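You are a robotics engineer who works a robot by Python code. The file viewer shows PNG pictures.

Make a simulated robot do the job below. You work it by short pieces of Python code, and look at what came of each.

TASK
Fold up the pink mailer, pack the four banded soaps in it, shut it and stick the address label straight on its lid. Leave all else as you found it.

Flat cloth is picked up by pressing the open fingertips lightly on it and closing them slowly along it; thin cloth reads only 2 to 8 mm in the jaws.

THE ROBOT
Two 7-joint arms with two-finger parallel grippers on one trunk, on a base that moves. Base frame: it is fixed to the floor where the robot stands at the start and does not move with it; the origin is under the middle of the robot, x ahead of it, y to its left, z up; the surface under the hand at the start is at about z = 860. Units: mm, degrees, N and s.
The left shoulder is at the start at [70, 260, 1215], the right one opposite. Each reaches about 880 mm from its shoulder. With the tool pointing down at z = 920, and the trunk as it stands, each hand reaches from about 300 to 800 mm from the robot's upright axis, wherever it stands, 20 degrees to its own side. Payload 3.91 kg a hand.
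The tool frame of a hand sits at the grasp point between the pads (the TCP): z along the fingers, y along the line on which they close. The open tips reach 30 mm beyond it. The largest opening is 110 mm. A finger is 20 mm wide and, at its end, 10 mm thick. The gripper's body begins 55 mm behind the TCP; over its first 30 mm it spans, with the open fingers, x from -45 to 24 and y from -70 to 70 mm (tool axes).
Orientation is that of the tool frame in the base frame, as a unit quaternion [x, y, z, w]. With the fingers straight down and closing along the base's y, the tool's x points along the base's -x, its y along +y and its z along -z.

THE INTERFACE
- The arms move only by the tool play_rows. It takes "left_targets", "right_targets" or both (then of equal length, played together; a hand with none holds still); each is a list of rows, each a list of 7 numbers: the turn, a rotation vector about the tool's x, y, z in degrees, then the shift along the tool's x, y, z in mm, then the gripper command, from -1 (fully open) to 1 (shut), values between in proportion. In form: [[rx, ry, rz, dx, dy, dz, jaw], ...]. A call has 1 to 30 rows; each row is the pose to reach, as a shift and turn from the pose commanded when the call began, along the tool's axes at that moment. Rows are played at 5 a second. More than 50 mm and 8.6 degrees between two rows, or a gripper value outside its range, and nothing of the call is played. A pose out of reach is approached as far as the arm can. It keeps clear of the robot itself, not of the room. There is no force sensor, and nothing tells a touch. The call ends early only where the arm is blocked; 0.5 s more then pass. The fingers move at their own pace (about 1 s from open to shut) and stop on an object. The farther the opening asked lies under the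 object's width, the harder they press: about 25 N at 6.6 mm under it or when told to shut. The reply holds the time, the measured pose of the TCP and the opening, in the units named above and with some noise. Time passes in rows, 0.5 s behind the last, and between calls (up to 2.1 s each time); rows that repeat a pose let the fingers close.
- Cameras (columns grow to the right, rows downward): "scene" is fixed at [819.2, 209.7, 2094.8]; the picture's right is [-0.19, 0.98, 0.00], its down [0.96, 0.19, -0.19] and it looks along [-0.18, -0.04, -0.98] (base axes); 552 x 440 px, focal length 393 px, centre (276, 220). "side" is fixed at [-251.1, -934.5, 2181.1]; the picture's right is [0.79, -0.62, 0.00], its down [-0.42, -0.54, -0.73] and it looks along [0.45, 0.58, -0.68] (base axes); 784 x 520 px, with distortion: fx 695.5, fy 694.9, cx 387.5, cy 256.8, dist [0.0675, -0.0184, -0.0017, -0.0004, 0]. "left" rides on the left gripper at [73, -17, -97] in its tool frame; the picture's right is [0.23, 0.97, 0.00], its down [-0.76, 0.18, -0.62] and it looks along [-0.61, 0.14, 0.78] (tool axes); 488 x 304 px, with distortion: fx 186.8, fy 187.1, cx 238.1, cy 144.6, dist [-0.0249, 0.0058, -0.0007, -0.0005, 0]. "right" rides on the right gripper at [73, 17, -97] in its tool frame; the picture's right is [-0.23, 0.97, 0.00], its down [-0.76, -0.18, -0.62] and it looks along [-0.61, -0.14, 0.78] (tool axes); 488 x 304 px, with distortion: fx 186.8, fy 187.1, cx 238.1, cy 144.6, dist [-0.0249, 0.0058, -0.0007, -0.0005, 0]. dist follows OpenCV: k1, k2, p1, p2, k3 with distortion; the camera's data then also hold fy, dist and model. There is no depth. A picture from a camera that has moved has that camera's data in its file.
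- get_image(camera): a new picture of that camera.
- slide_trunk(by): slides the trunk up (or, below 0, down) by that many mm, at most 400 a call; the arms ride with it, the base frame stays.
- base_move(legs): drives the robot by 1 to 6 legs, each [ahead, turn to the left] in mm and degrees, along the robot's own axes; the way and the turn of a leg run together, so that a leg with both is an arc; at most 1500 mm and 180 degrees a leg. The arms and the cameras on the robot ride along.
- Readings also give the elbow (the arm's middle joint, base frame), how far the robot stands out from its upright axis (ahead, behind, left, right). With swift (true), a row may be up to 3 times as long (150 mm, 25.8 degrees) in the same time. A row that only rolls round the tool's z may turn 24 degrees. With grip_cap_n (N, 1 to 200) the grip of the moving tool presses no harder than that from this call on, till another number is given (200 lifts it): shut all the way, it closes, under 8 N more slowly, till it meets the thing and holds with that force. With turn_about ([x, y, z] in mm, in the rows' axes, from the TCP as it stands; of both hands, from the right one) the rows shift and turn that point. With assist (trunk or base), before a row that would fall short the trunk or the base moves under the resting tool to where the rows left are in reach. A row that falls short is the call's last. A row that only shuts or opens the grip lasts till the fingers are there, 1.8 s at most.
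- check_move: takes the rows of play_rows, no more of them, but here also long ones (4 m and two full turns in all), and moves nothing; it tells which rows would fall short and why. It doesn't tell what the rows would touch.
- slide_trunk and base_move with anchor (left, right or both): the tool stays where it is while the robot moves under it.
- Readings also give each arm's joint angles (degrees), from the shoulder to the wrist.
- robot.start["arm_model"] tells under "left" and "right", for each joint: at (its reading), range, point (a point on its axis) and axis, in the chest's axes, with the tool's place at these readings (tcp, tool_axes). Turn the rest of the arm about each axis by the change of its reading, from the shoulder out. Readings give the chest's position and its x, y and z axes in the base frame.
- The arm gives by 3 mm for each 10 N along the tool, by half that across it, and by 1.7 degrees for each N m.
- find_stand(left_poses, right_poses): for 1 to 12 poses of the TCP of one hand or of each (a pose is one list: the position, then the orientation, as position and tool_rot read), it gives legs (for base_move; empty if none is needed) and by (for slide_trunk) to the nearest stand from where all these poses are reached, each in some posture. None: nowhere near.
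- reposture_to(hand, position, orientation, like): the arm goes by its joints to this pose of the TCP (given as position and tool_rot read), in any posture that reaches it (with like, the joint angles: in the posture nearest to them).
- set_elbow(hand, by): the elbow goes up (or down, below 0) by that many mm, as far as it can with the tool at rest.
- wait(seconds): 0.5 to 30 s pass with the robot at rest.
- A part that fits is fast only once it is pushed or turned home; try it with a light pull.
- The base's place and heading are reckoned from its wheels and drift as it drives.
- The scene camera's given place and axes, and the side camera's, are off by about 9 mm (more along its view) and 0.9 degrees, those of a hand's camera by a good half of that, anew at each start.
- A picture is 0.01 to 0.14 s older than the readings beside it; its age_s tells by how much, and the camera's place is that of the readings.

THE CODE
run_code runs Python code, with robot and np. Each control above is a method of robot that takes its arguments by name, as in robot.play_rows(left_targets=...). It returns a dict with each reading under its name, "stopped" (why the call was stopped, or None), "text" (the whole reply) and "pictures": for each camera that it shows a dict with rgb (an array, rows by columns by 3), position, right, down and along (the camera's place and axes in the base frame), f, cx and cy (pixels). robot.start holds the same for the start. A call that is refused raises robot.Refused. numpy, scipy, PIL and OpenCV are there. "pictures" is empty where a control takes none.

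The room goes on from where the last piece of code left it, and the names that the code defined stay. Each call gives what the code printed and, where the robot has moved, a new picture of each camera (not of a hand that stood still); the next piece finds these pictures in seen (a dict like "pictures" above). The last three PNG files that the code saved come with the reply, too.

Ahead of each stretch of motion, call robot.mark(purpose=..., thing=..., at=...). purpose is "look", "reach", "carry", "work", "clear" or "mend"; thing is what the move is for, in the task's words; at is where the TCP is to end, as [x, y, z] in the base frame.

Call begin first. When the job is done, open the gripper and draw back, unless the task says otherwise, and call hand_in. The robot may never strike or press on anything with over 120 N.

Request:
begin()

```text
The code runs in /workdir/runs/start0.
time: 0.0
left_position: [534.2, 339.7, 1108.4]
left_tool_rot: [-0.001, 1.0, 0.0, 0.0]
left_finger_gap: 110.0
left_joint angles: [124.1, 39.1, -116.7, 95.9, -83.6, 25.3, 142.1]
left_elbow: [334.9, 474.2, 1378.6]
right_position: [482.7, -61.5, 1045.4]
right_tool_rot: [-0.001, 1.0, 0.0, 0.0]
right_finger_gap: 109.9
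right_joint angles: [121.2, 6.5, -116.9, 104.9, -60.0, 24.2, -172.5]
right_elbow: [400.1, -274.2, 1398.4]
trunk travel left (down, up): [-725.0, 215.0]
robot x, y, heading: [-1.3, -3.2, 0.2]
stands out: [588.0, 284.0, 559.0, 346.0]
chest position: [-0.0, -0.4, 1214.0]
chest axes: [[1.0, 0.0, -0.0002], [0.0, 1.0, -0.0001], [0.0002, 0.0001, 1.0]]
at 0 s; pictures: scene, right, left, side
```

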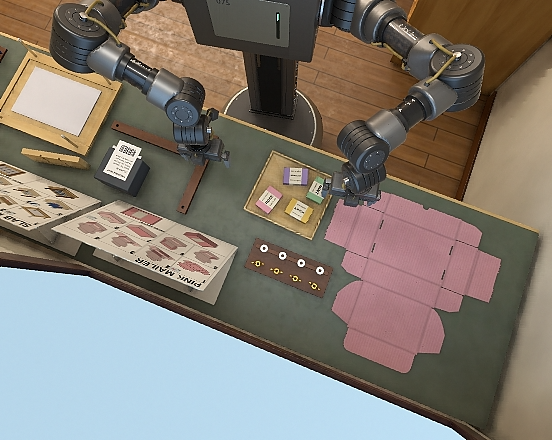

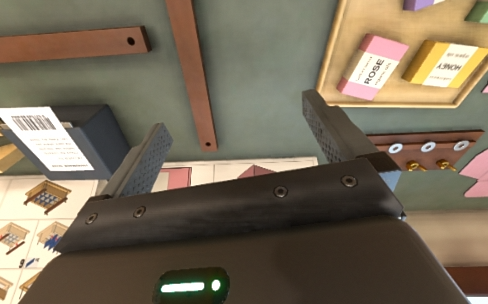

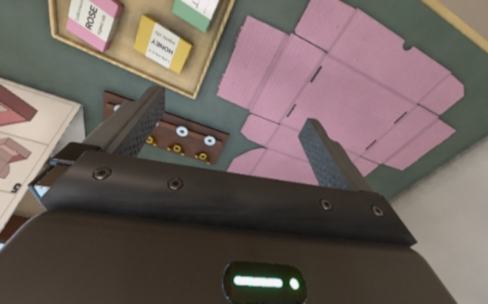

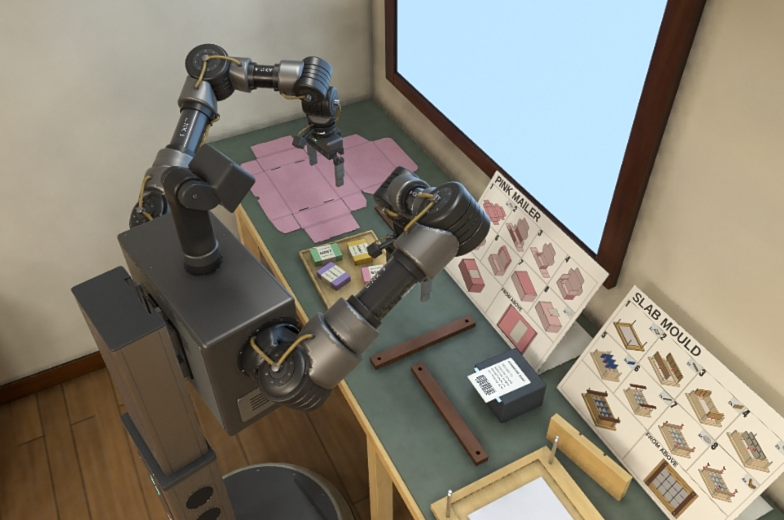

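```python
import cv2, numpy as np
from PIL import Image
S=robot.start
print(S.keys())
P=S['pictures']
for k,v in P.items():
    print(k,{a:(b if a!='rgb' else b.shape) for a,b in v.items()})
def crop(p,box,scale,name):
    im=Image.fromarray(p['rgb']).crop(box)
    im=im.resize((int(im.width*scale),int(im.height*scale)),Image.LANCZOS)
    im.save(name)
crop(P['scene'],(300,160,530,400),5,'a.png')
crop(P['side'],(430,160,620,380),5,'b.png')
crop(P['scene'],(50,190,250,315),6,'c.png')
print(S['arm_model'])
```

```text
dict_keys(['stopped', 'text', 'time', 'left_position', 'left_tool_rot', 'left_finger_gap', 'left_joint angles', 'left_elbow', 'right_position', 'right_tool_rot', 'right_finger_gap', 'right_joint angles', 'right_elbow', 'trunk travel left (down, up)', 'robot x, y, heading', 'stands out', 'chest position', 'chest axes', 'pictures', 'arm_model'])
scene {'position': array([ 819.2,  209.7, 2094.8]), 'right': array([-0.1921,  0.9814,  0.    ]), 'down': array([ 0.9639,  0.1887, -0.1876]), 'along': array([-0.1841, -0.036 , -0.9822]), 'f': 393.1, 'cx': 276.0, 'cy': 220.0, 'age_s': 0.016, 'rgb': (440, 552, 3)}
right {'position': array([ 409. ,  -44.8, 1143. ]), 'right': array([2.271e-01, 9.739e-01, 1.000e-04]), 'down': array([ 0.7612, -0.1775,  0.6238]), 'along': array([ 0.6075, -0.1416, -0.7816]), 'f': 186.8, 'cx': 238.1, 'cy': 144.6, 'fy': 187.1, 'dist': array([-0.0249,  0.0058, -0.0007, -0.0005,  0.    ]), 'model': 'radial', 'age_s': 0.036, 'rgb': (304, 488, 3)}
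left {'position': array([ 462.4,  323.1, 1205.7]), 'right': array([-2.274e-01,  9.738e-01, -9.000e-04]), 'down': array([0.7623, 0.1786, 0.6221]), 'along': array([ 0.606 ,  0.1408, -0.783 ]), 'f': 186.8, 'cx': 238.1, 'cy': 144.6, 'fy': 187.1, 'dist': array([-0.0249,  0.0058, -0.0007, -0.0005,  0.    ]), 'model': 'radial', 'age_s': 0.039, 'rgb': (304, 488, 3)}
side {'position': array([-251.1, -934.5, 2181.1]), 'right': array([ 0.7884, -0.6151,  0.    ]), 'down': array([-0.4192, -0.5374, -0.7318]), 'along': array([ 0.4501,  0.577 , -0.6815]), 'f': 695.5, 'cx': 387.5, 'cy': 256.8, 'fy': 694.9, 'dist': array([ 0.0675, -0.0184, -0.0017, -0.0004,  0.    ]), 'model': 'radial', 'age_s': 0.04, 'rgb': (520, 784, 3)}
{'left': {'at': [124.11, 39.1, -116.65, 95.93, -83.65, 25.29, 142.08], 'range': [[-66.0, 170.0], [-23.0, 147.0], [-147.0, 147.0], [2.0, 144.0], [-84.0, 84.0], [-115.0, 115.0], [-172.0, 172.0]], 'point': [[69.8, 187.6, 0.1], [69.8, 260.0, 0.1], [142.7, 331.6, 49.6], [335.1, 477.1, 163.2], [507.6, 319.1, 153.2], [533.8, 339.5, 83.2], [533.8, 339.5, 28.2]], 'axis': [[0.0, -1.0, -0.0001], [-0.561, -0.0001, 0.8278], [-0.6424, -0.6306, -0.4354], [0.2672, 0.3482, -0.8985], [-0.7132, -0.5556, -0.4274], [-0.6145, 0.7889, -0.0001], [-0.0003, -0.0001, 1.0]], 'slides': [False, False, False, False, False, False, False], 'tcp': [533.8, 339.5, -106.8], 'tool_axes': [[-1.0, 0.0001, -0.0003], [0.0001, 1.0, 0.0001], [0.0003, 0.0001, -1.0]]}, 'right': {'at': [121.18, 6.45, -116.87, 104.93, -60.0, 24.2, -172.46], 'range': [[-66.0, 170.0], [-23.0, 147.0], [-147.0, 147.0], [2.0, 144.0], [-84.0, 84.0], [-115.0, 115.0], [-172.0, 172.0]], 'point': [[69.8, -188.0, 0.1], [69.8, -260.3, 0.1], [166.3, -273.1, 58.5], [401.3, -275.4, 184.4], [450.3, -66.2, 91.4], [481.9, -62.0, 20.7], [481.9, -62.0,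 -34.3]], 'axis': [[0.0, -1.0, -0.0001], [0.518, 0.0001, -0.8554], [0.85, -0.1125, 0.5147], [-0.4186, 0.449, 0.7894], [0.9037, 0.1197, 0.4111], [-0.1312, 0.9914, -0.0001], [0.0012, 0.0001, -1.0]], 'slides': [False, False, False, False, False, False, False], 'tcp': [482.1, -62.0, -169.3], 'tool_axes': [[-1.0, 0.0001, -0.0012], [0.0001, 1.0, 0.0001], [0.0012, 0.0001, -1.0]]}}
at 0 s; pictures: a.png, b.png, c.png
```

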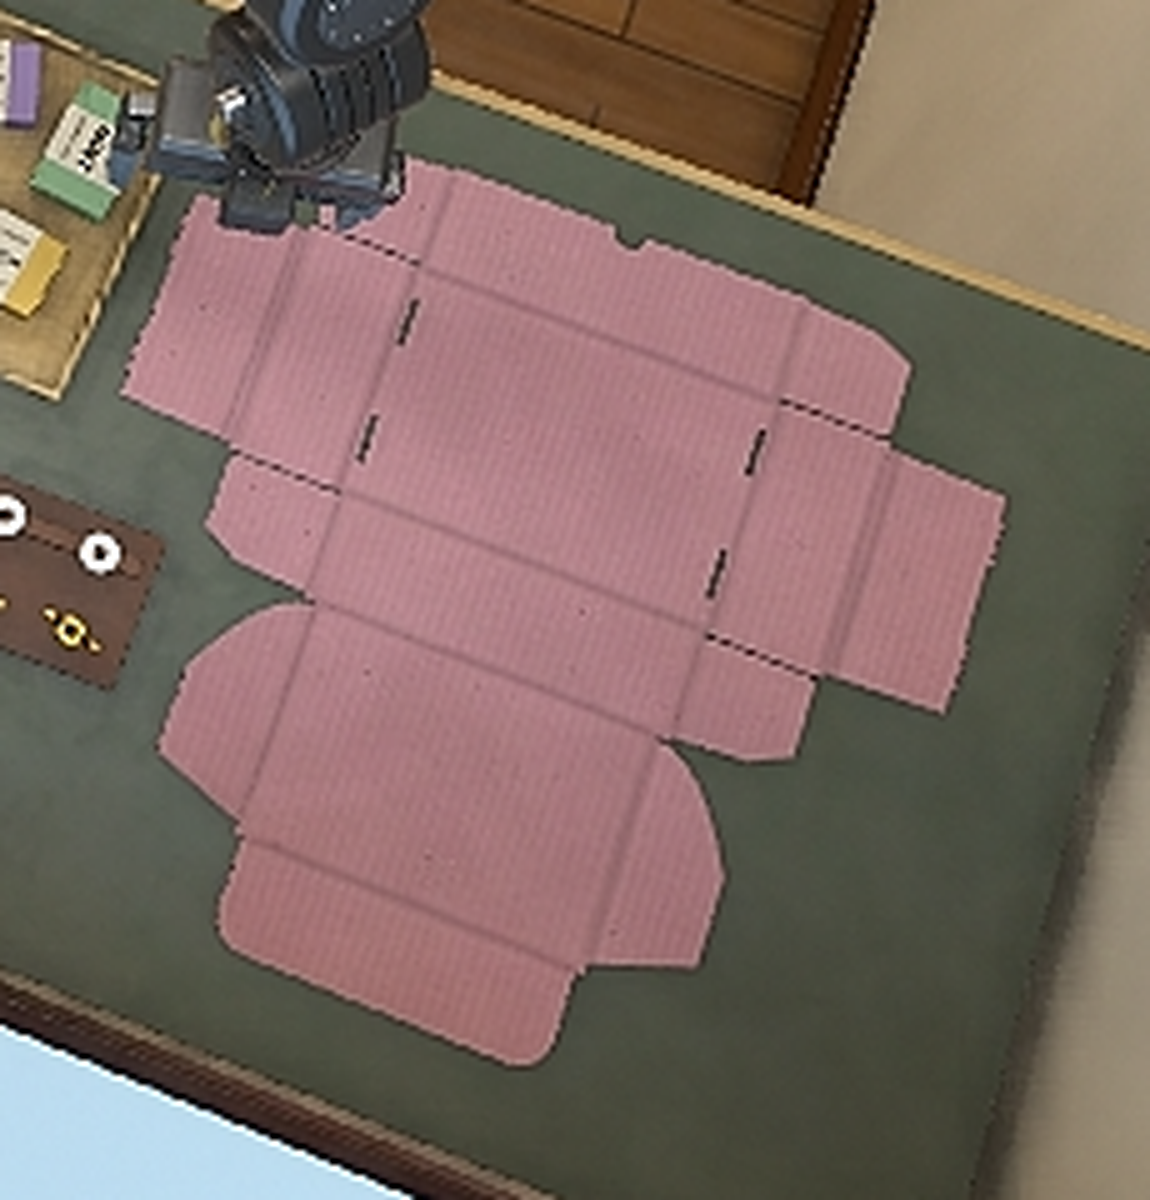

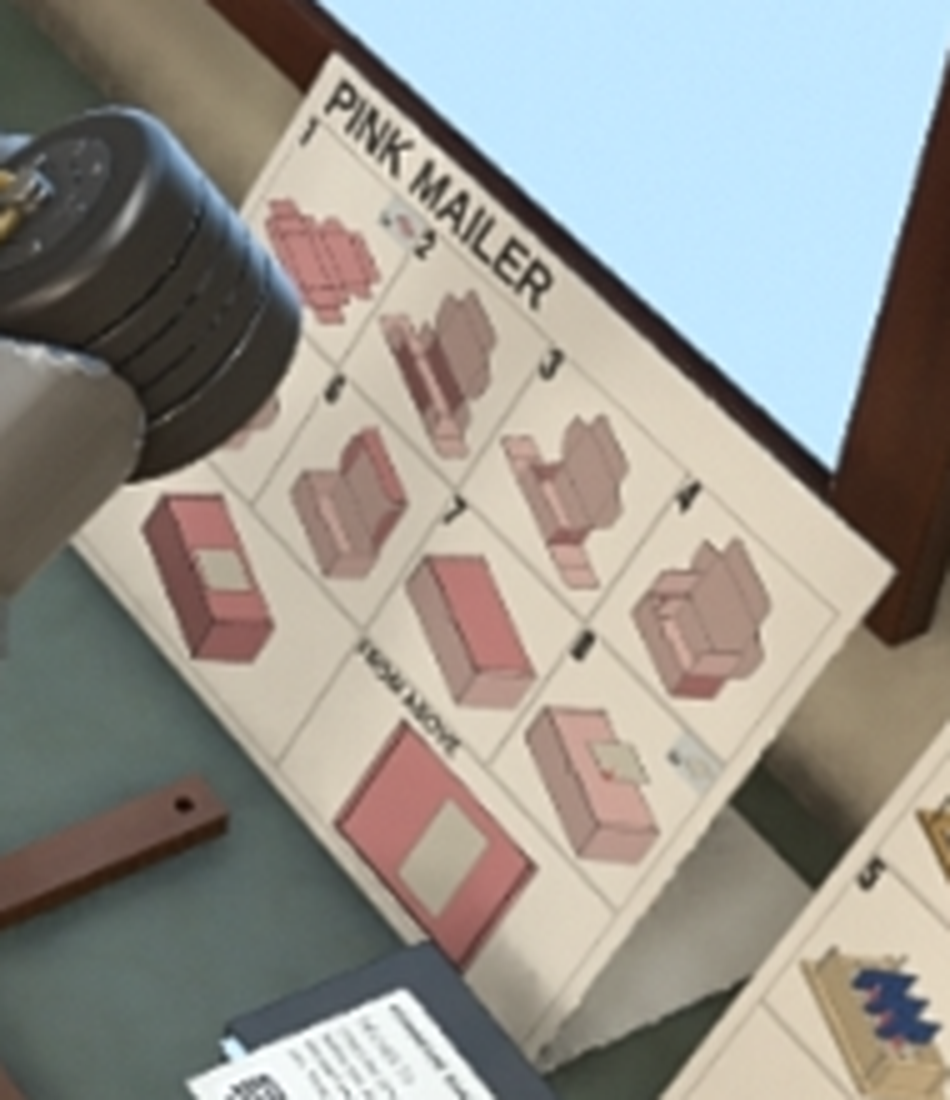

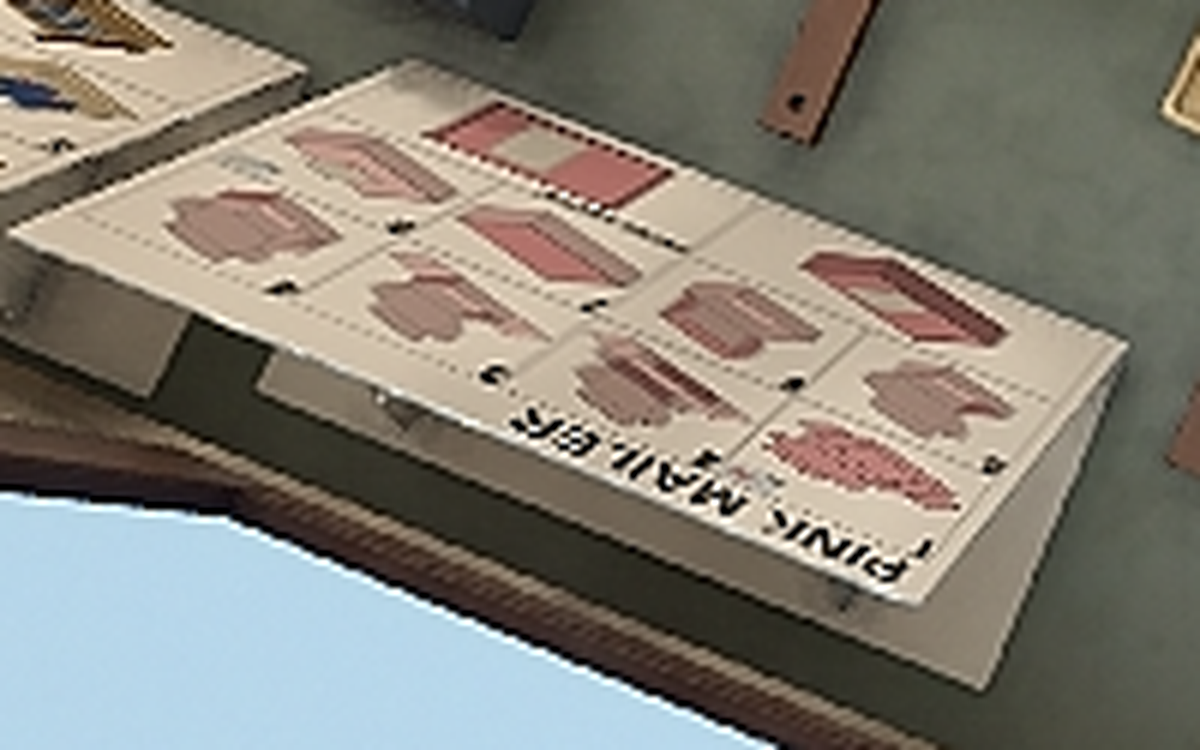

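```python
from scipy.spatial.transform import Rotation as Rot
def Kof(p):
    return np.array([[p['f'],0,p['cx']],[0,p.get('fy',p['f']),p['cy']],[0,0,1.]]), np.array(p.get('dist',np.zeros(5)),float)
def ray(p,uv):
    K,d=Kof(p)
    uv=np.array(uv,float).reshape(-1,1,2)
    n=cv2.undistortPoints(uv,K,d).reshape(-1,2)
    R=np.array([p['right'],p['down'],p['along']])
    r=np.c_[n,np.ones(len(n))]@R
    return r/np.linalg.norm(r,axis=1,keepdims=True)
def onz(p,uv,z):
    r=ray(p,uv); o=np.array(p['position'])
    return o+r*((z-o[2])/r[:,2])[:,None]
def proj(p,X):
    K,d=Kof(p)
    X=np.array(X,float).reshape(-1,3)
    R=np.array([p['right'],p['down'],p['along']])
    c=(X-p['position'])@R.T
    x=c[:,0]/c[:,2]; y=c[:,1]/c[:,2]; r2=x*x+y*y
    k=1+d[0]*r2+d[1]*r2*r2+d[4]*r2**3
    xd=x*k+2*d[2]*x*y+d[3]*(r2+2*x*x); yd=y*k+d[2]*(r2+2*y*y)+2*d[3]*x*y
    uv=np.c_[K[0,0]*xd+K[0,2],K[1,1]*yd+K[1,2]]
    uv[c[:,2]<1]=-1e4
    return uv
def tri(obs):
    A=np.zeros((3,3));b=np.zeros(3)
    for p,uv in obs:
        r=ray(p,uv)[0]; M=np.eye(3)-np.outer(r,r); A+=M; b+=M@p['position']
    X=np.linalg.solve(A,b)
    return X,[np.linalg.norm(np.cross(X-p['position'],ray(p,uv)[0])) for p,uv in obs]
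def avg(cam,n=8):
    ps=[robot.get_image(camera=cam) for _ in range(n)]
    ps=[q['pictures'][cam] for q in ps]
    p=dict(ps[-1]); p['rgb']=np.clip(np.mean([q['rgb'].astype(float) for q in ps],0)+.5,0,255).astype(np.uint8)
    return p
def ortho(p,x0,x1,y0,y1,z,s=2,grid=50,name=None):
    # up = +x, right = -y
    xs=np.arange(x1,x0,-1/s); ys=np.arange(y1,y0,-1/s)
    X,Y=np.meshgrid(xs,ys,indexing='ij')
    uv=proj(p,np.c_[X.ravel(),Y.ravel(),np.full(X.size,z)]).astype(np.float32)
    im=cv2.remap(p['rgb'],uv[:,0].reshape(X.shape),uv[:,1].reshape(X.shape),cv2.INTER_CUBIC)
    im=np.ascontiguousarray(im)
    if grid:
        for x in np.arange(np.ceil(x0/grid)*grid,x1,grid):
            r=int((x1-x)*s); cv2.line(im,(0,r),(12,r),(255,255,0),1); cv2.putText(im,str(int(x)),(14,r+4),0,0.4,(255,255,0),1)
            for y in np.arange(np.ceil(y0/grid)*grid,y1,grid):
                c=int((y1-y)*s); cv2.drawMarker(im,(c,r),(0,255,255),cv2.MARKER_CROSS,6,1)
        for y in np.arange(np.ceil(y0/grid)*grid,y1,grid):
            c=int((y1-y)*s); cv2.line(im,(c,0),(c,12),(255,255,0),1); cv2.putText(im,str(int(y)),(c-12,24),0,0.4,(255,255,0),1)
    if name: Image.fromarray(im).save(name)
    return im
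sc0=avg('scene'); sd0=avg('side')
src=np.float32([[430+333/5,160+52/5],[430+897/5,160+570/5],[430+545/5,160+1075/5],[430+20/5,160+490/5]])
H=cv2.getPerspectiveTransform(src,np.float32([[20,20],[1180,20],[1180,980],[20,980]]))
Image.fromarray(cv2.warpPerspective(sd0['rgb'],H,(1200,1000),flags=cv2.INTER_CUBIC)).save('a.png')
ortho(sc0,250,1000,-550,900,860,1,100,'b.png')
ortho(sd0,250,1000,-550,900,860,1,100,'c.png')
```

```text
at 0 s; pictures: a.png, b.png, c.png
```

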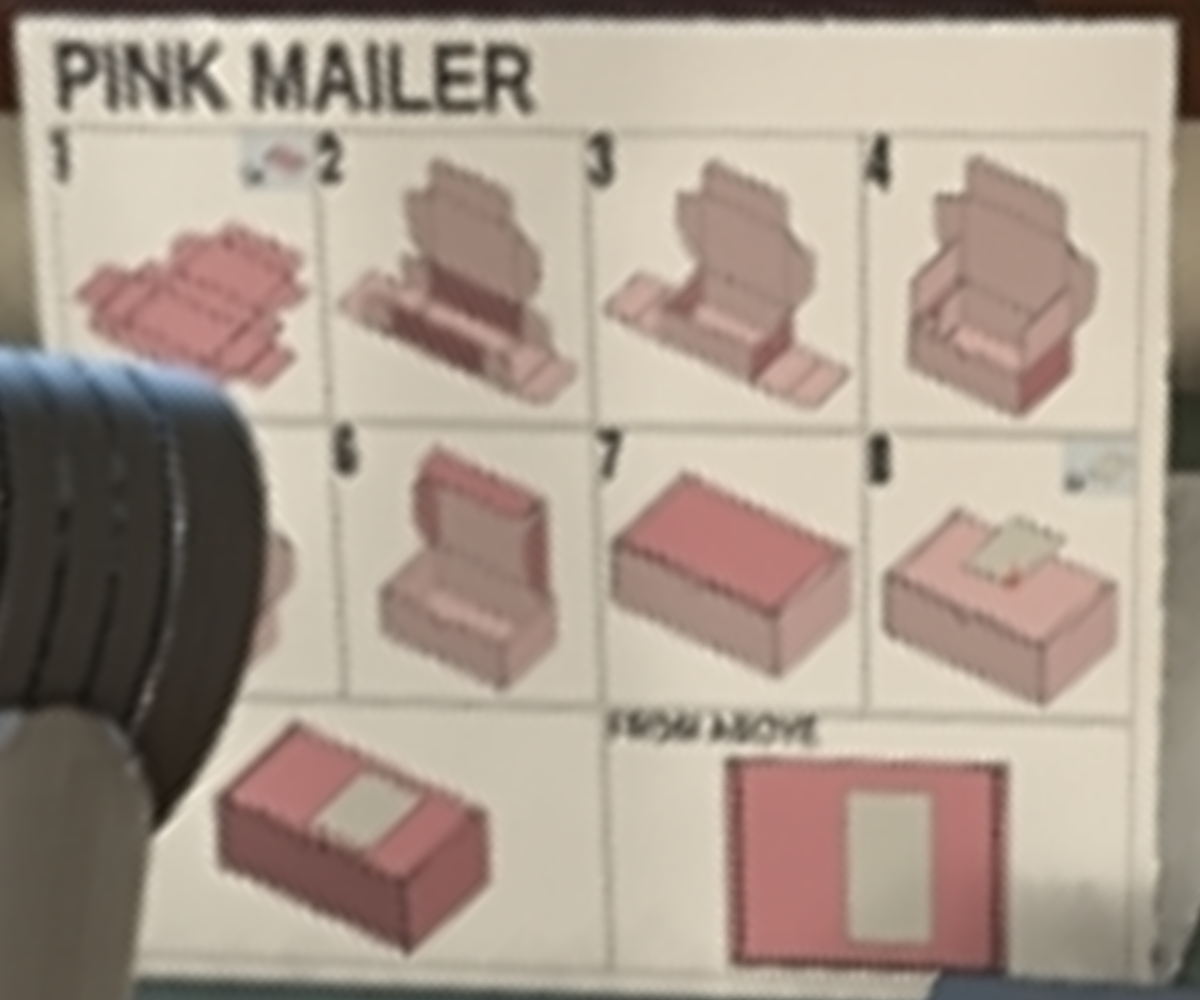

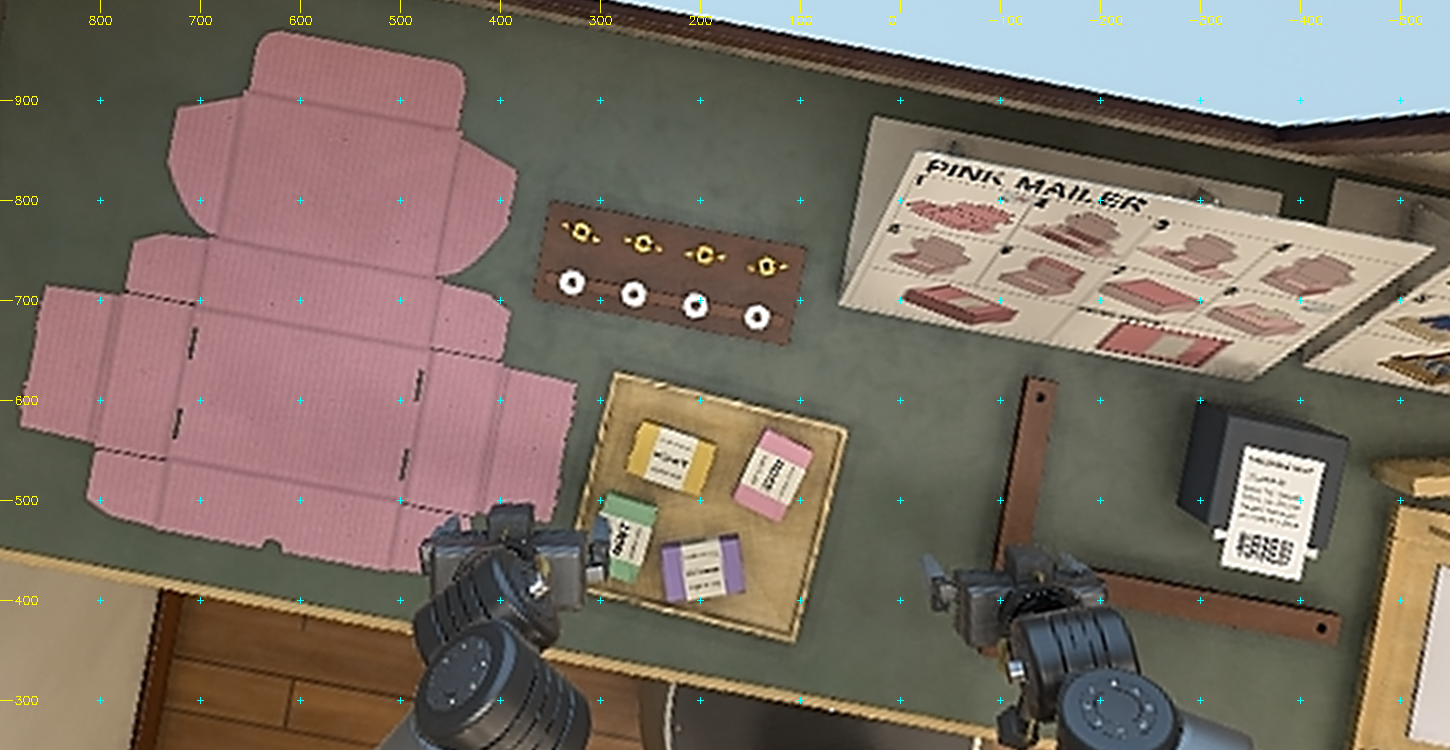

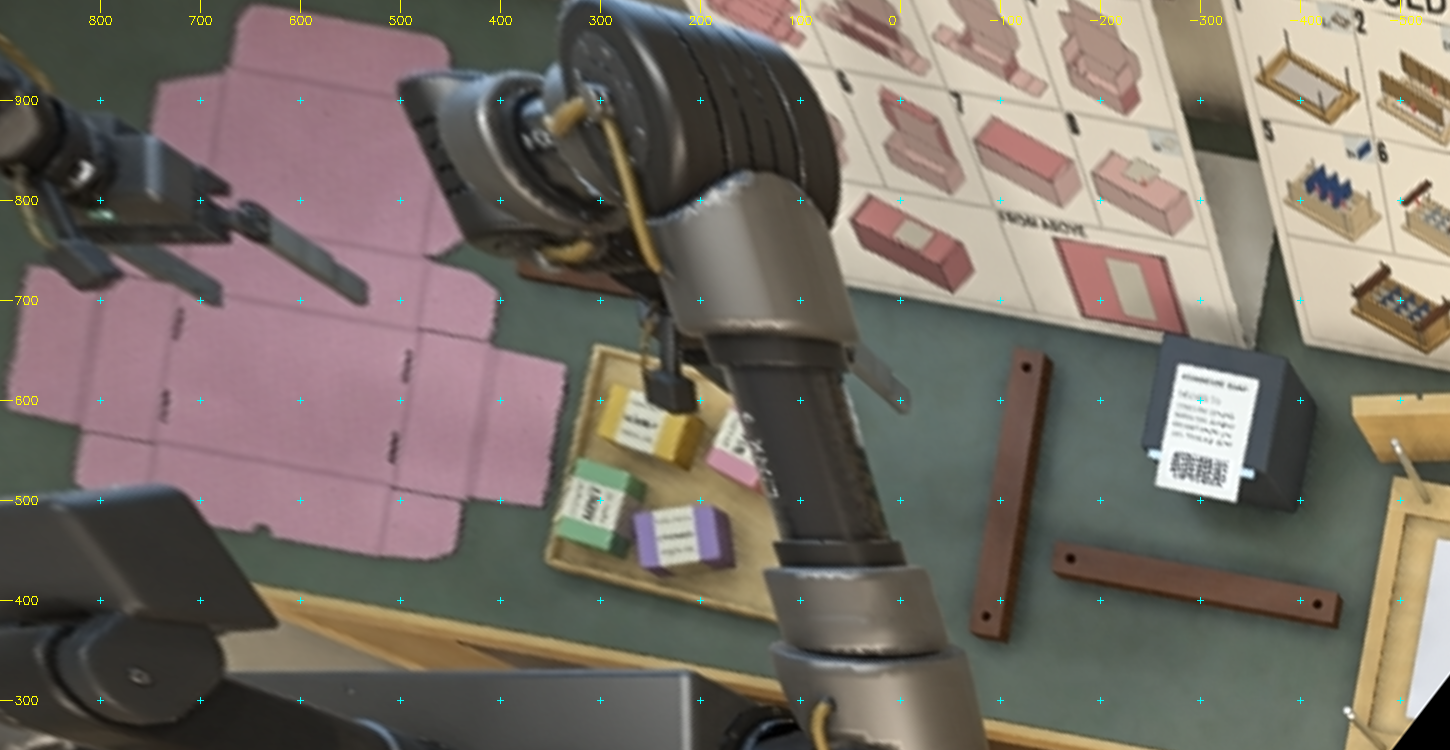

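```python
l0=avg('left'); r0=avg('right')
crop(l0,(200,0,488,200),5,'a.png')
crop(sd0,(215,115,435,255),6,'b.png')
crop(sc0,(310,175,520,385),6,'c.png')
print(onz(sc0,[(490,100),(465,195)],0))
print(onz(sc0,[(535,230),(490,432),(200,112),(470,205)],860))
```

```text
[[-501.01310667 1207.71649338    0.        ]
 [  89.97646308 1124.78761924    0.        ]]
[[ 461.20108545  979.63982919  860.        ]
 [1082.6662326   893.59999352  860.        ]
 [ 272.84752363 -158.59671037  860.        ]
 [ 419.41463911  768.35456916  860.        ]]
at 0 s; pictures: a.png, b.png, c.png
```

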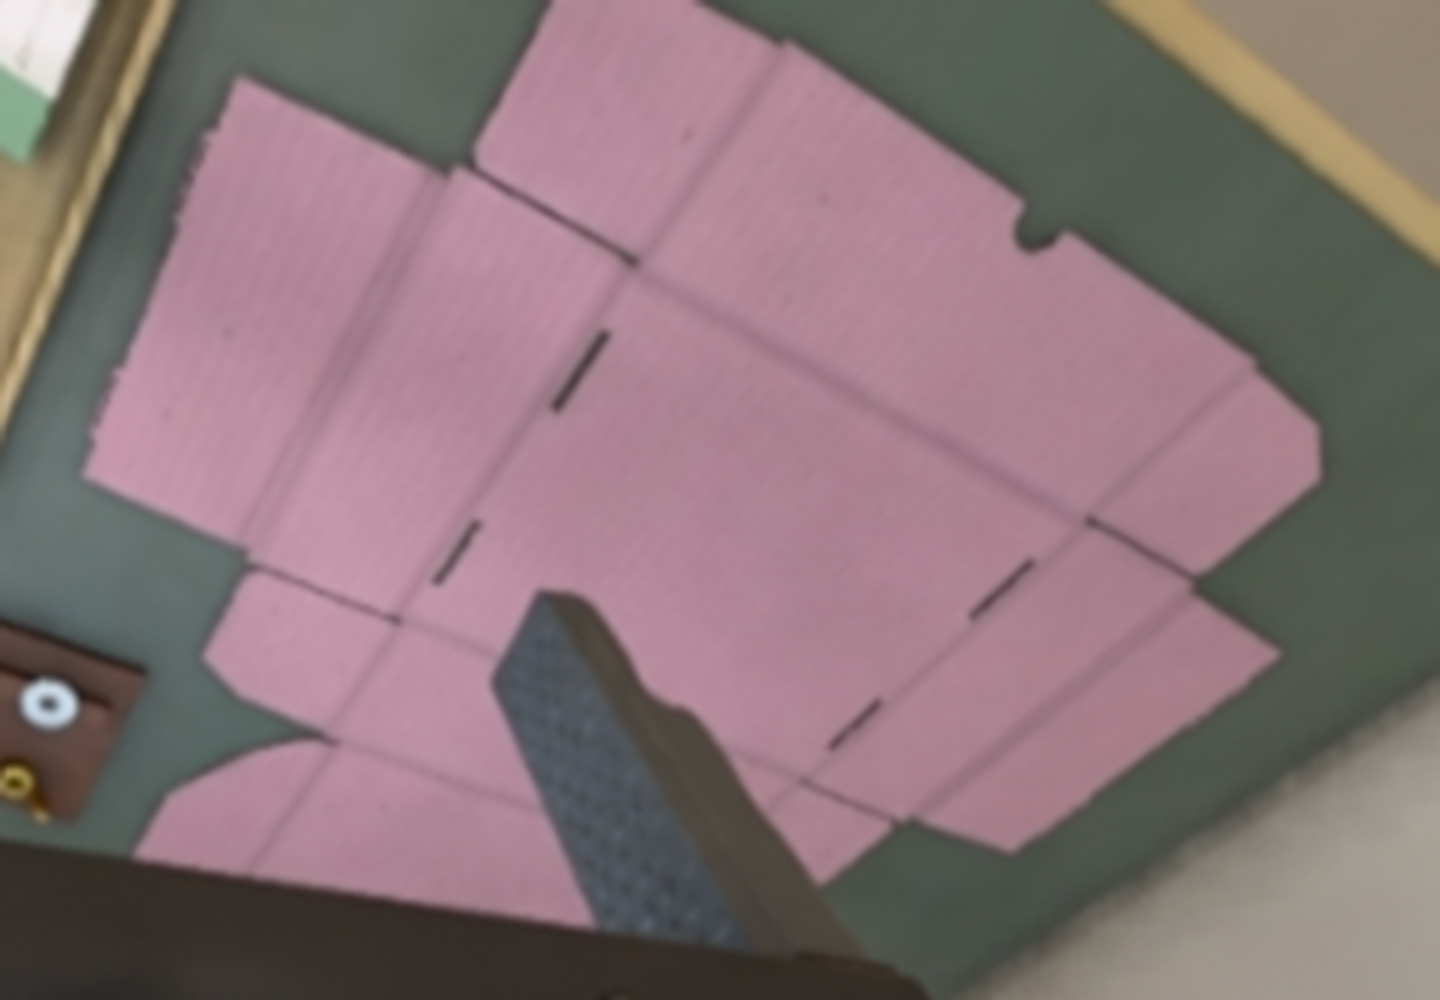

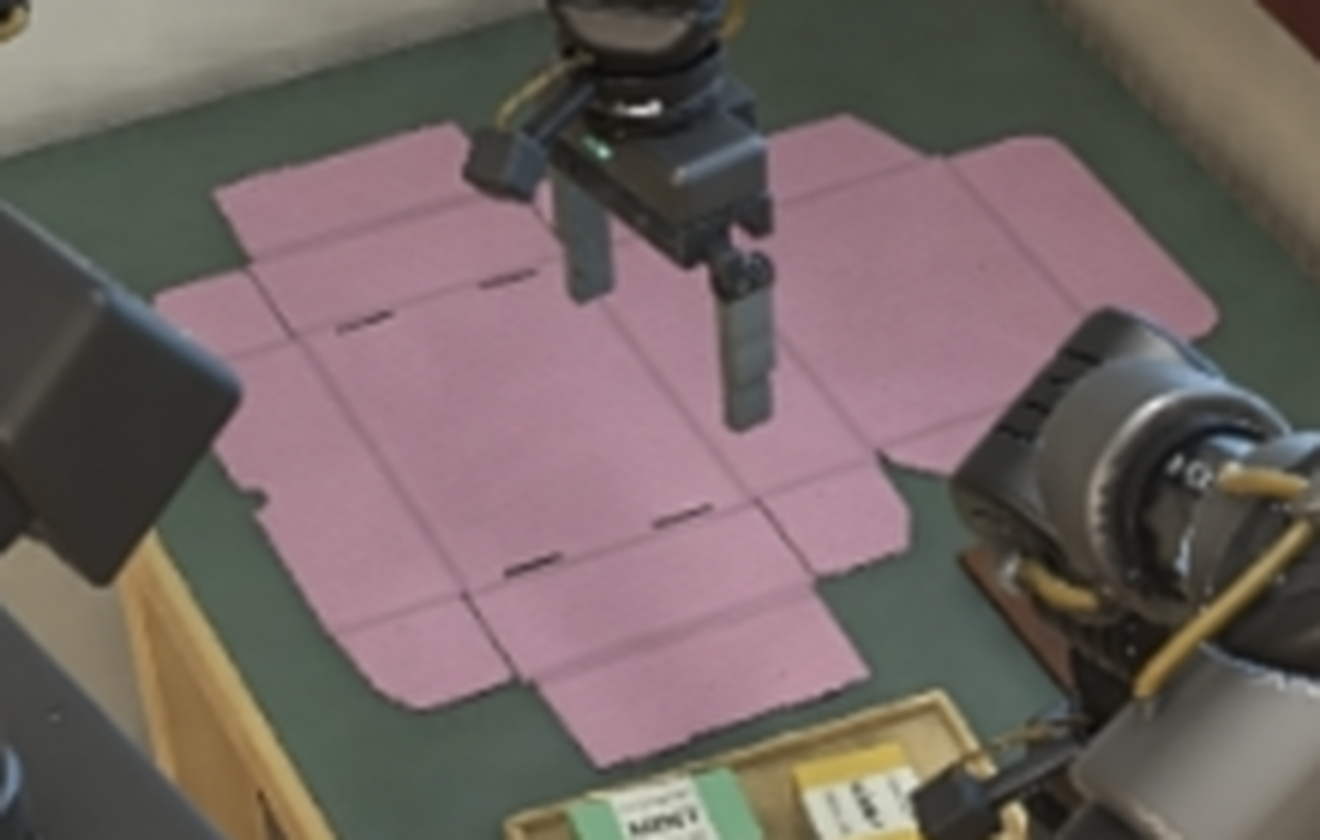

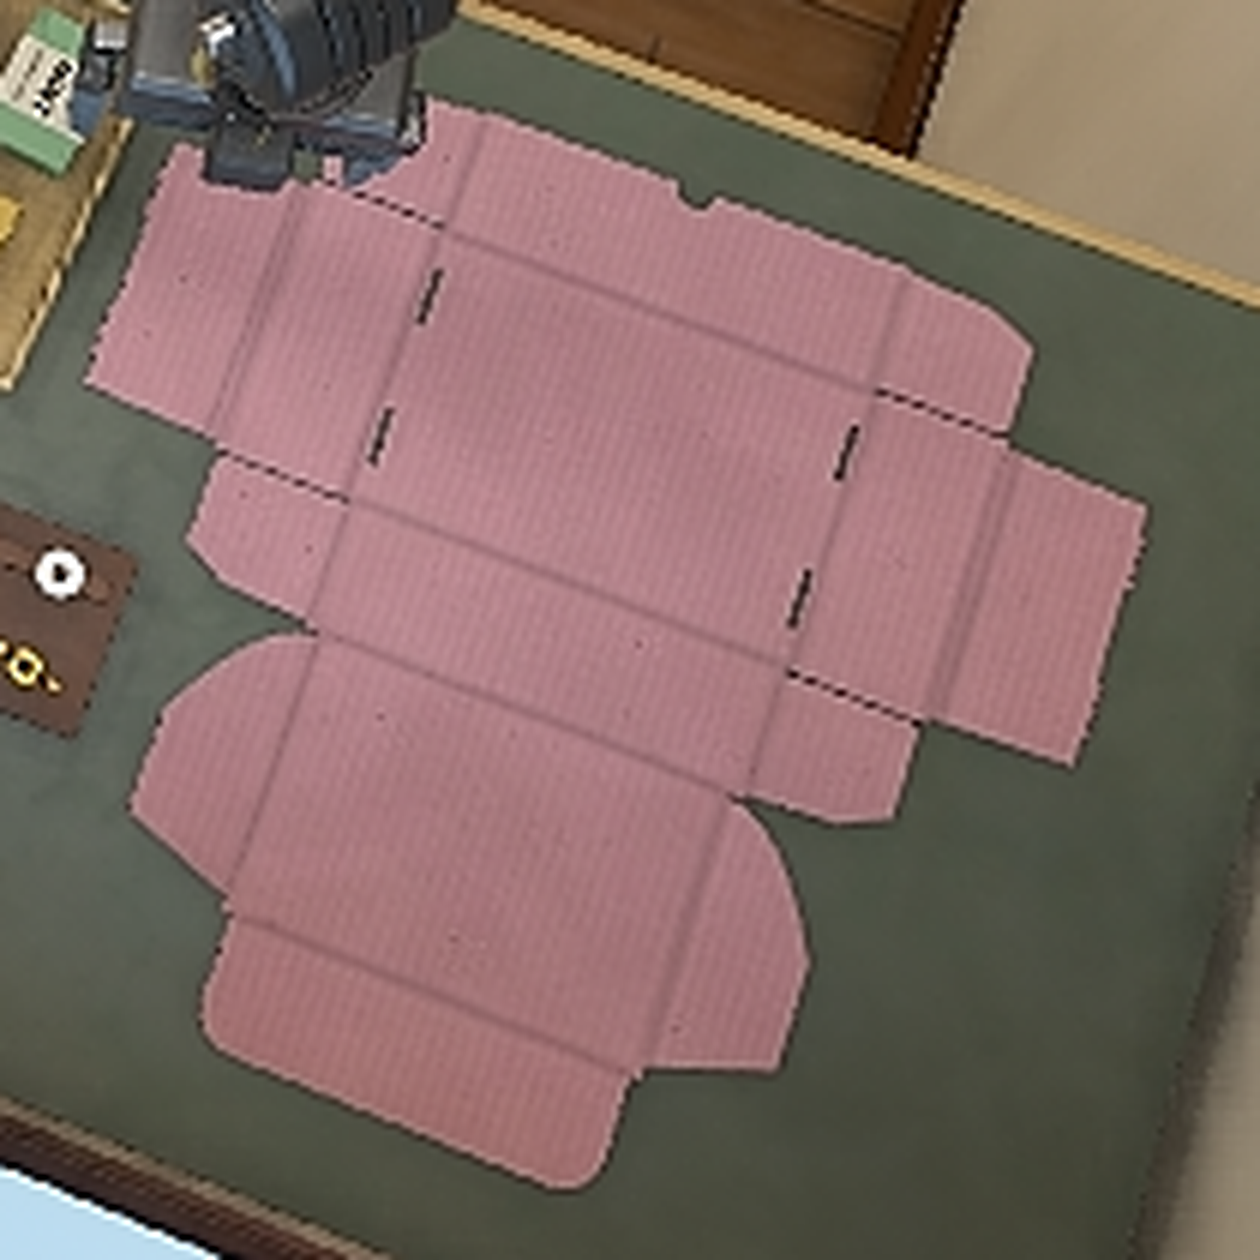

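```python
from scipy.optimize import least_squares
def uc(o,s,pt): return (o[0]+(pt[0]+.5)/s-.5, o[1]+(pt[1]+.5)/s-.5)
Lc=lambda *pt: uc((200,0),5,pt); Sd=lambda *pt: uc((215,115),6,pt); Sc=lambda *pt: uc((310,175),6,pt)
F={
'sRF':dict(sc=Sc(430,296),l=Lc(581,370),sd=Sd(534,564)),
'sRB':dict(sc=Sc(381,437),l=Lc(457,552),sd=Sd(682,516)),
'sLF':dict(sc=Sc(847,453),l=Lc(1002,589),sd=Sd(366,322)),
'sLB':dict(sc=Sc(800,599),l=Lc(855,724),sd=Sd(509,279)),
'iRF':dict(l=Lc(241,75),sd=Sd(597,770)),
'iRB':dict(sc=Sc(85,383),l=Lc(84,474),sd=Sd(870,678)),
'iLF':dict(sc=Sc(1147,508),l=Lc(1283,653),sd=Sd(213,191)),
'iLB':dict(sc=Sc(1074,767),l=Lc(1012,854),sd=Sd(452,122)),
'notch':dict(sc=Sc(697,211),l=Lc(1030,252),sd=Sd(268,497)),
'fR':dict(sc=Sc(485,115),l=Lc(787,42),sd=Sd(335,640)),
'fL':dict(sc=Sc(905,268),l=Lc(1254,362)),
'bRF':dict(sc=Sc(444,229),l=Lc(638,264),sd=Sd(463,593)),
'bRB':dict(sc=Sc(349,499),l=Lc(401,621),sd=Sd(755,499)),
'bLF':dict(sc=Sc(876,390),l=Lc(1087,519),sd=Sd(297,338)),
'bLB':dict(sc=Sc(786,672),l=Lc(800,780)),
'dL':dict(sc=Sc(778,1071),sd=Sd(848,113)),
'lidLF':dict(sc=Sc(643,1074),sd=Sd(945,157)),
'earRB':dict(sc=Sc(186,540),l=Lc(203,657),sd=Sd(911,548)),
'hR':dict(sc=Sc(319,634),l=Lc(336,742),sd=Sd(877,453)),
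'washer':dict(sc=Sc(60,573),l=Lc(49,704)),
}
def adj(p,v):
    q=dict(p); R=Rot.from_rotvec(np.radians(v[3:6]))
    q['position']=np.array(p['position'])+v[:3]
    for k in('right','down','along'): q[k]=R.apply(p[k])
    return q
cams=dict(sc=sc0,sd=sd0,l=l0)
names=list(F)
X0=np.array([tri([(cams[c],uv) for c,uv in F[n].items()])[0] for n in names])
def res(x):
    cv={c:x[6*i:6*i+6] for i,c in enumerate(cams)}
    X=x[18:].reshape(-1,3); r=[]
    for c in cams:
        q=adj(cams[c],cv[c]); 
        for i,n in enumerate(names):
            if c in F[n]: r+=list((proj(q,X[i])[0]-F[n][c])/0.35)
        sp,sr=(3,0.3) if c=='l' else (6,0.55)
        r+=list(cv[c][:3]/sp)+list(cv[c][3:]/sr)
    r+=list((X[:4,2]-862)/3); r+=list((X[:4,2]-X[:4,2].mean())/0.3)
    return np.array(r)
o=least_squares(res,np.r_[np.zeros(18),X0.ravel()])
np.set_printoptions(precision=2,suppress=True,linewidth=160)
print(o.cost,o.x[:18].reshape(3,6))
X=o.x[18:].reshape(-1,3)
for n,a,b in zip(names,X,X0): print(n,a,b)
CAL={c:o.x[6*i:6*i+6] for i,c in enumerate(cams)}
```

```text
14.947341569235308 [[ 1.83 -0.98  1.4  -0.3   0.03 -0.11]
 [ 0.01  1.75 -2.55 -0.18  0.33 -0.01]
 [-0.46 -0.19  2.21  0.38 -0.11  0.1 ]]
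sRF [537.32 489.2  861.54] [538.74 486.88 875.26]
sRB [617.16 474.59 861.56] [617.26 473.22 874.2 ]
sLF [579.1  714.58 861.46] [580.95 714.94 867.84]
sLB [659.21 700.01 861.52] [660.63 699.89 868.63]
iRF [479.34 344.37 860.42] [479.86 340.1  879.4 ]
iRB [618.51 317.79 861.48] [618.63 318.9  873.6 ]
iLF [577.72 873.26 859.15] [579.92 874.44 864.07]
iLB [717.64 846.82 861.5 ] [719.56 848.87 865.98]
notch [463.62 624.24 858.03] [466.44 621.7  867.66]
fR [431.97 505.5  857.66] [435.43 502.73 870.98]
fL [474.82 735.48 859.95] [472.24 746.55 846.6 ]
bRF [499.49 491.77 860.87] [501.26 489.56 874.49]
bRB [652.93 462.66 863.66] [652.99 462.   874.61]
bLF [543.24 727.19 858.9 ] [545.11 726.1  867.04]
bLB [697.9  697.55 860.1 ] [698.4  704.   851.89]
dL [894.58 713.93 864.51] [893.52 710.5  886.3 ]
lidLF [909.99 646.97 864.65] [909.13 644.39 885.87]
earRB [690.62 382.82 864.03] [690.34 383.25 874.7 ]
hR [725.18 457.63 861.95] [725.04 457.81 871.34]
washer [720.67 319.99 878.69] [718.87 322.25 879.23]
at 0 s; pictures: none, as the robot has not moved
```

```python
scC=adj(sc0,CAL['sc']); sdC=adj(sd0,CAL['sd']); lC=adj(l0,CAL['l'])
class Frame:
    def __init__(s,o,ang):
        s.o=np.array(o,float); s.ang=ang; s.R=Rot.from_euler('z',ang,degrees=True).as_matrix()
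    def w(s,p): return s.o+np.array(p,float)@s.R.T
    def l(s,p): return (np.array(p,float)-s.o)@s.R
    def v(s,d): return np.array(d,float)@s.R.T
B=Frame([598.3,594.7,860],-10.55)
def orthoF(p,Fr,x0,x1,y0,y1,z,s=2,grid=50,name=None):
    q=dict(p); q['position']=Fr.l(p['position'])
    for k in('right','down','along'): q[k]=np.array(p[k])@Fr.R
    return ortho(q,x0,x1,y0,y1,z,s,grid,name)
for n,a in zip(names,X): print(n,B.l(a))
orthoF(scC,B,-230,480,-340,400,1.5,1.8,50,'a.png')
orthoF(lC,B,-230,250,-340,400,1.5,2,50,'b.png')
orthoF(sdC,B,-230,480,-340,400,1.5,1.8,50,'c.png')
print(B.l([0,0,860]),B.l(onz(scC,[(490,100),(465,195)],0)))
```

```text
sRF [ -40.63 -114.88    1.54]
sRB [  40.53 -114.63    1.56]
sLF [-40.83 114.34   1.46]
sLB [ 40.6  114.68   1.52]
iRF [ -71.12 -267.88    0.42]
iRB [  70.57 -268.52    1.48]
iLF [-71.24 270.08  -0.85]
iLB [ 71.16 269.71   1.5 ]
notch [-137.81    4.38   -1.97]
fR [-147.19 -118.14   -2.34]
fL [-147.17  115.79   -0.05]
bRF [ -78.3  -119.28    0.87]
bRB [  77.88 -119.8     3.66]
bLF [-78.39 120.17  -1.1 ]
bLB [ 79.09 119.35   0.1 ]
dL [269.44 171.46   4.51]
lidLF [296.85 108.45   4.65]
earRB [ 129.56 -191.39    4.03]
hR [ 149.83 -111.52    1.95]
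washer [ 170.6  -247.66   18.69]
[-479.3  -694.19    0.  ] [[-1186.63   391.56  -860.  ]
 [ -591.3    417.09  -860.  ]]
at 0 s; pictures: a.png, b.png, c.png
```

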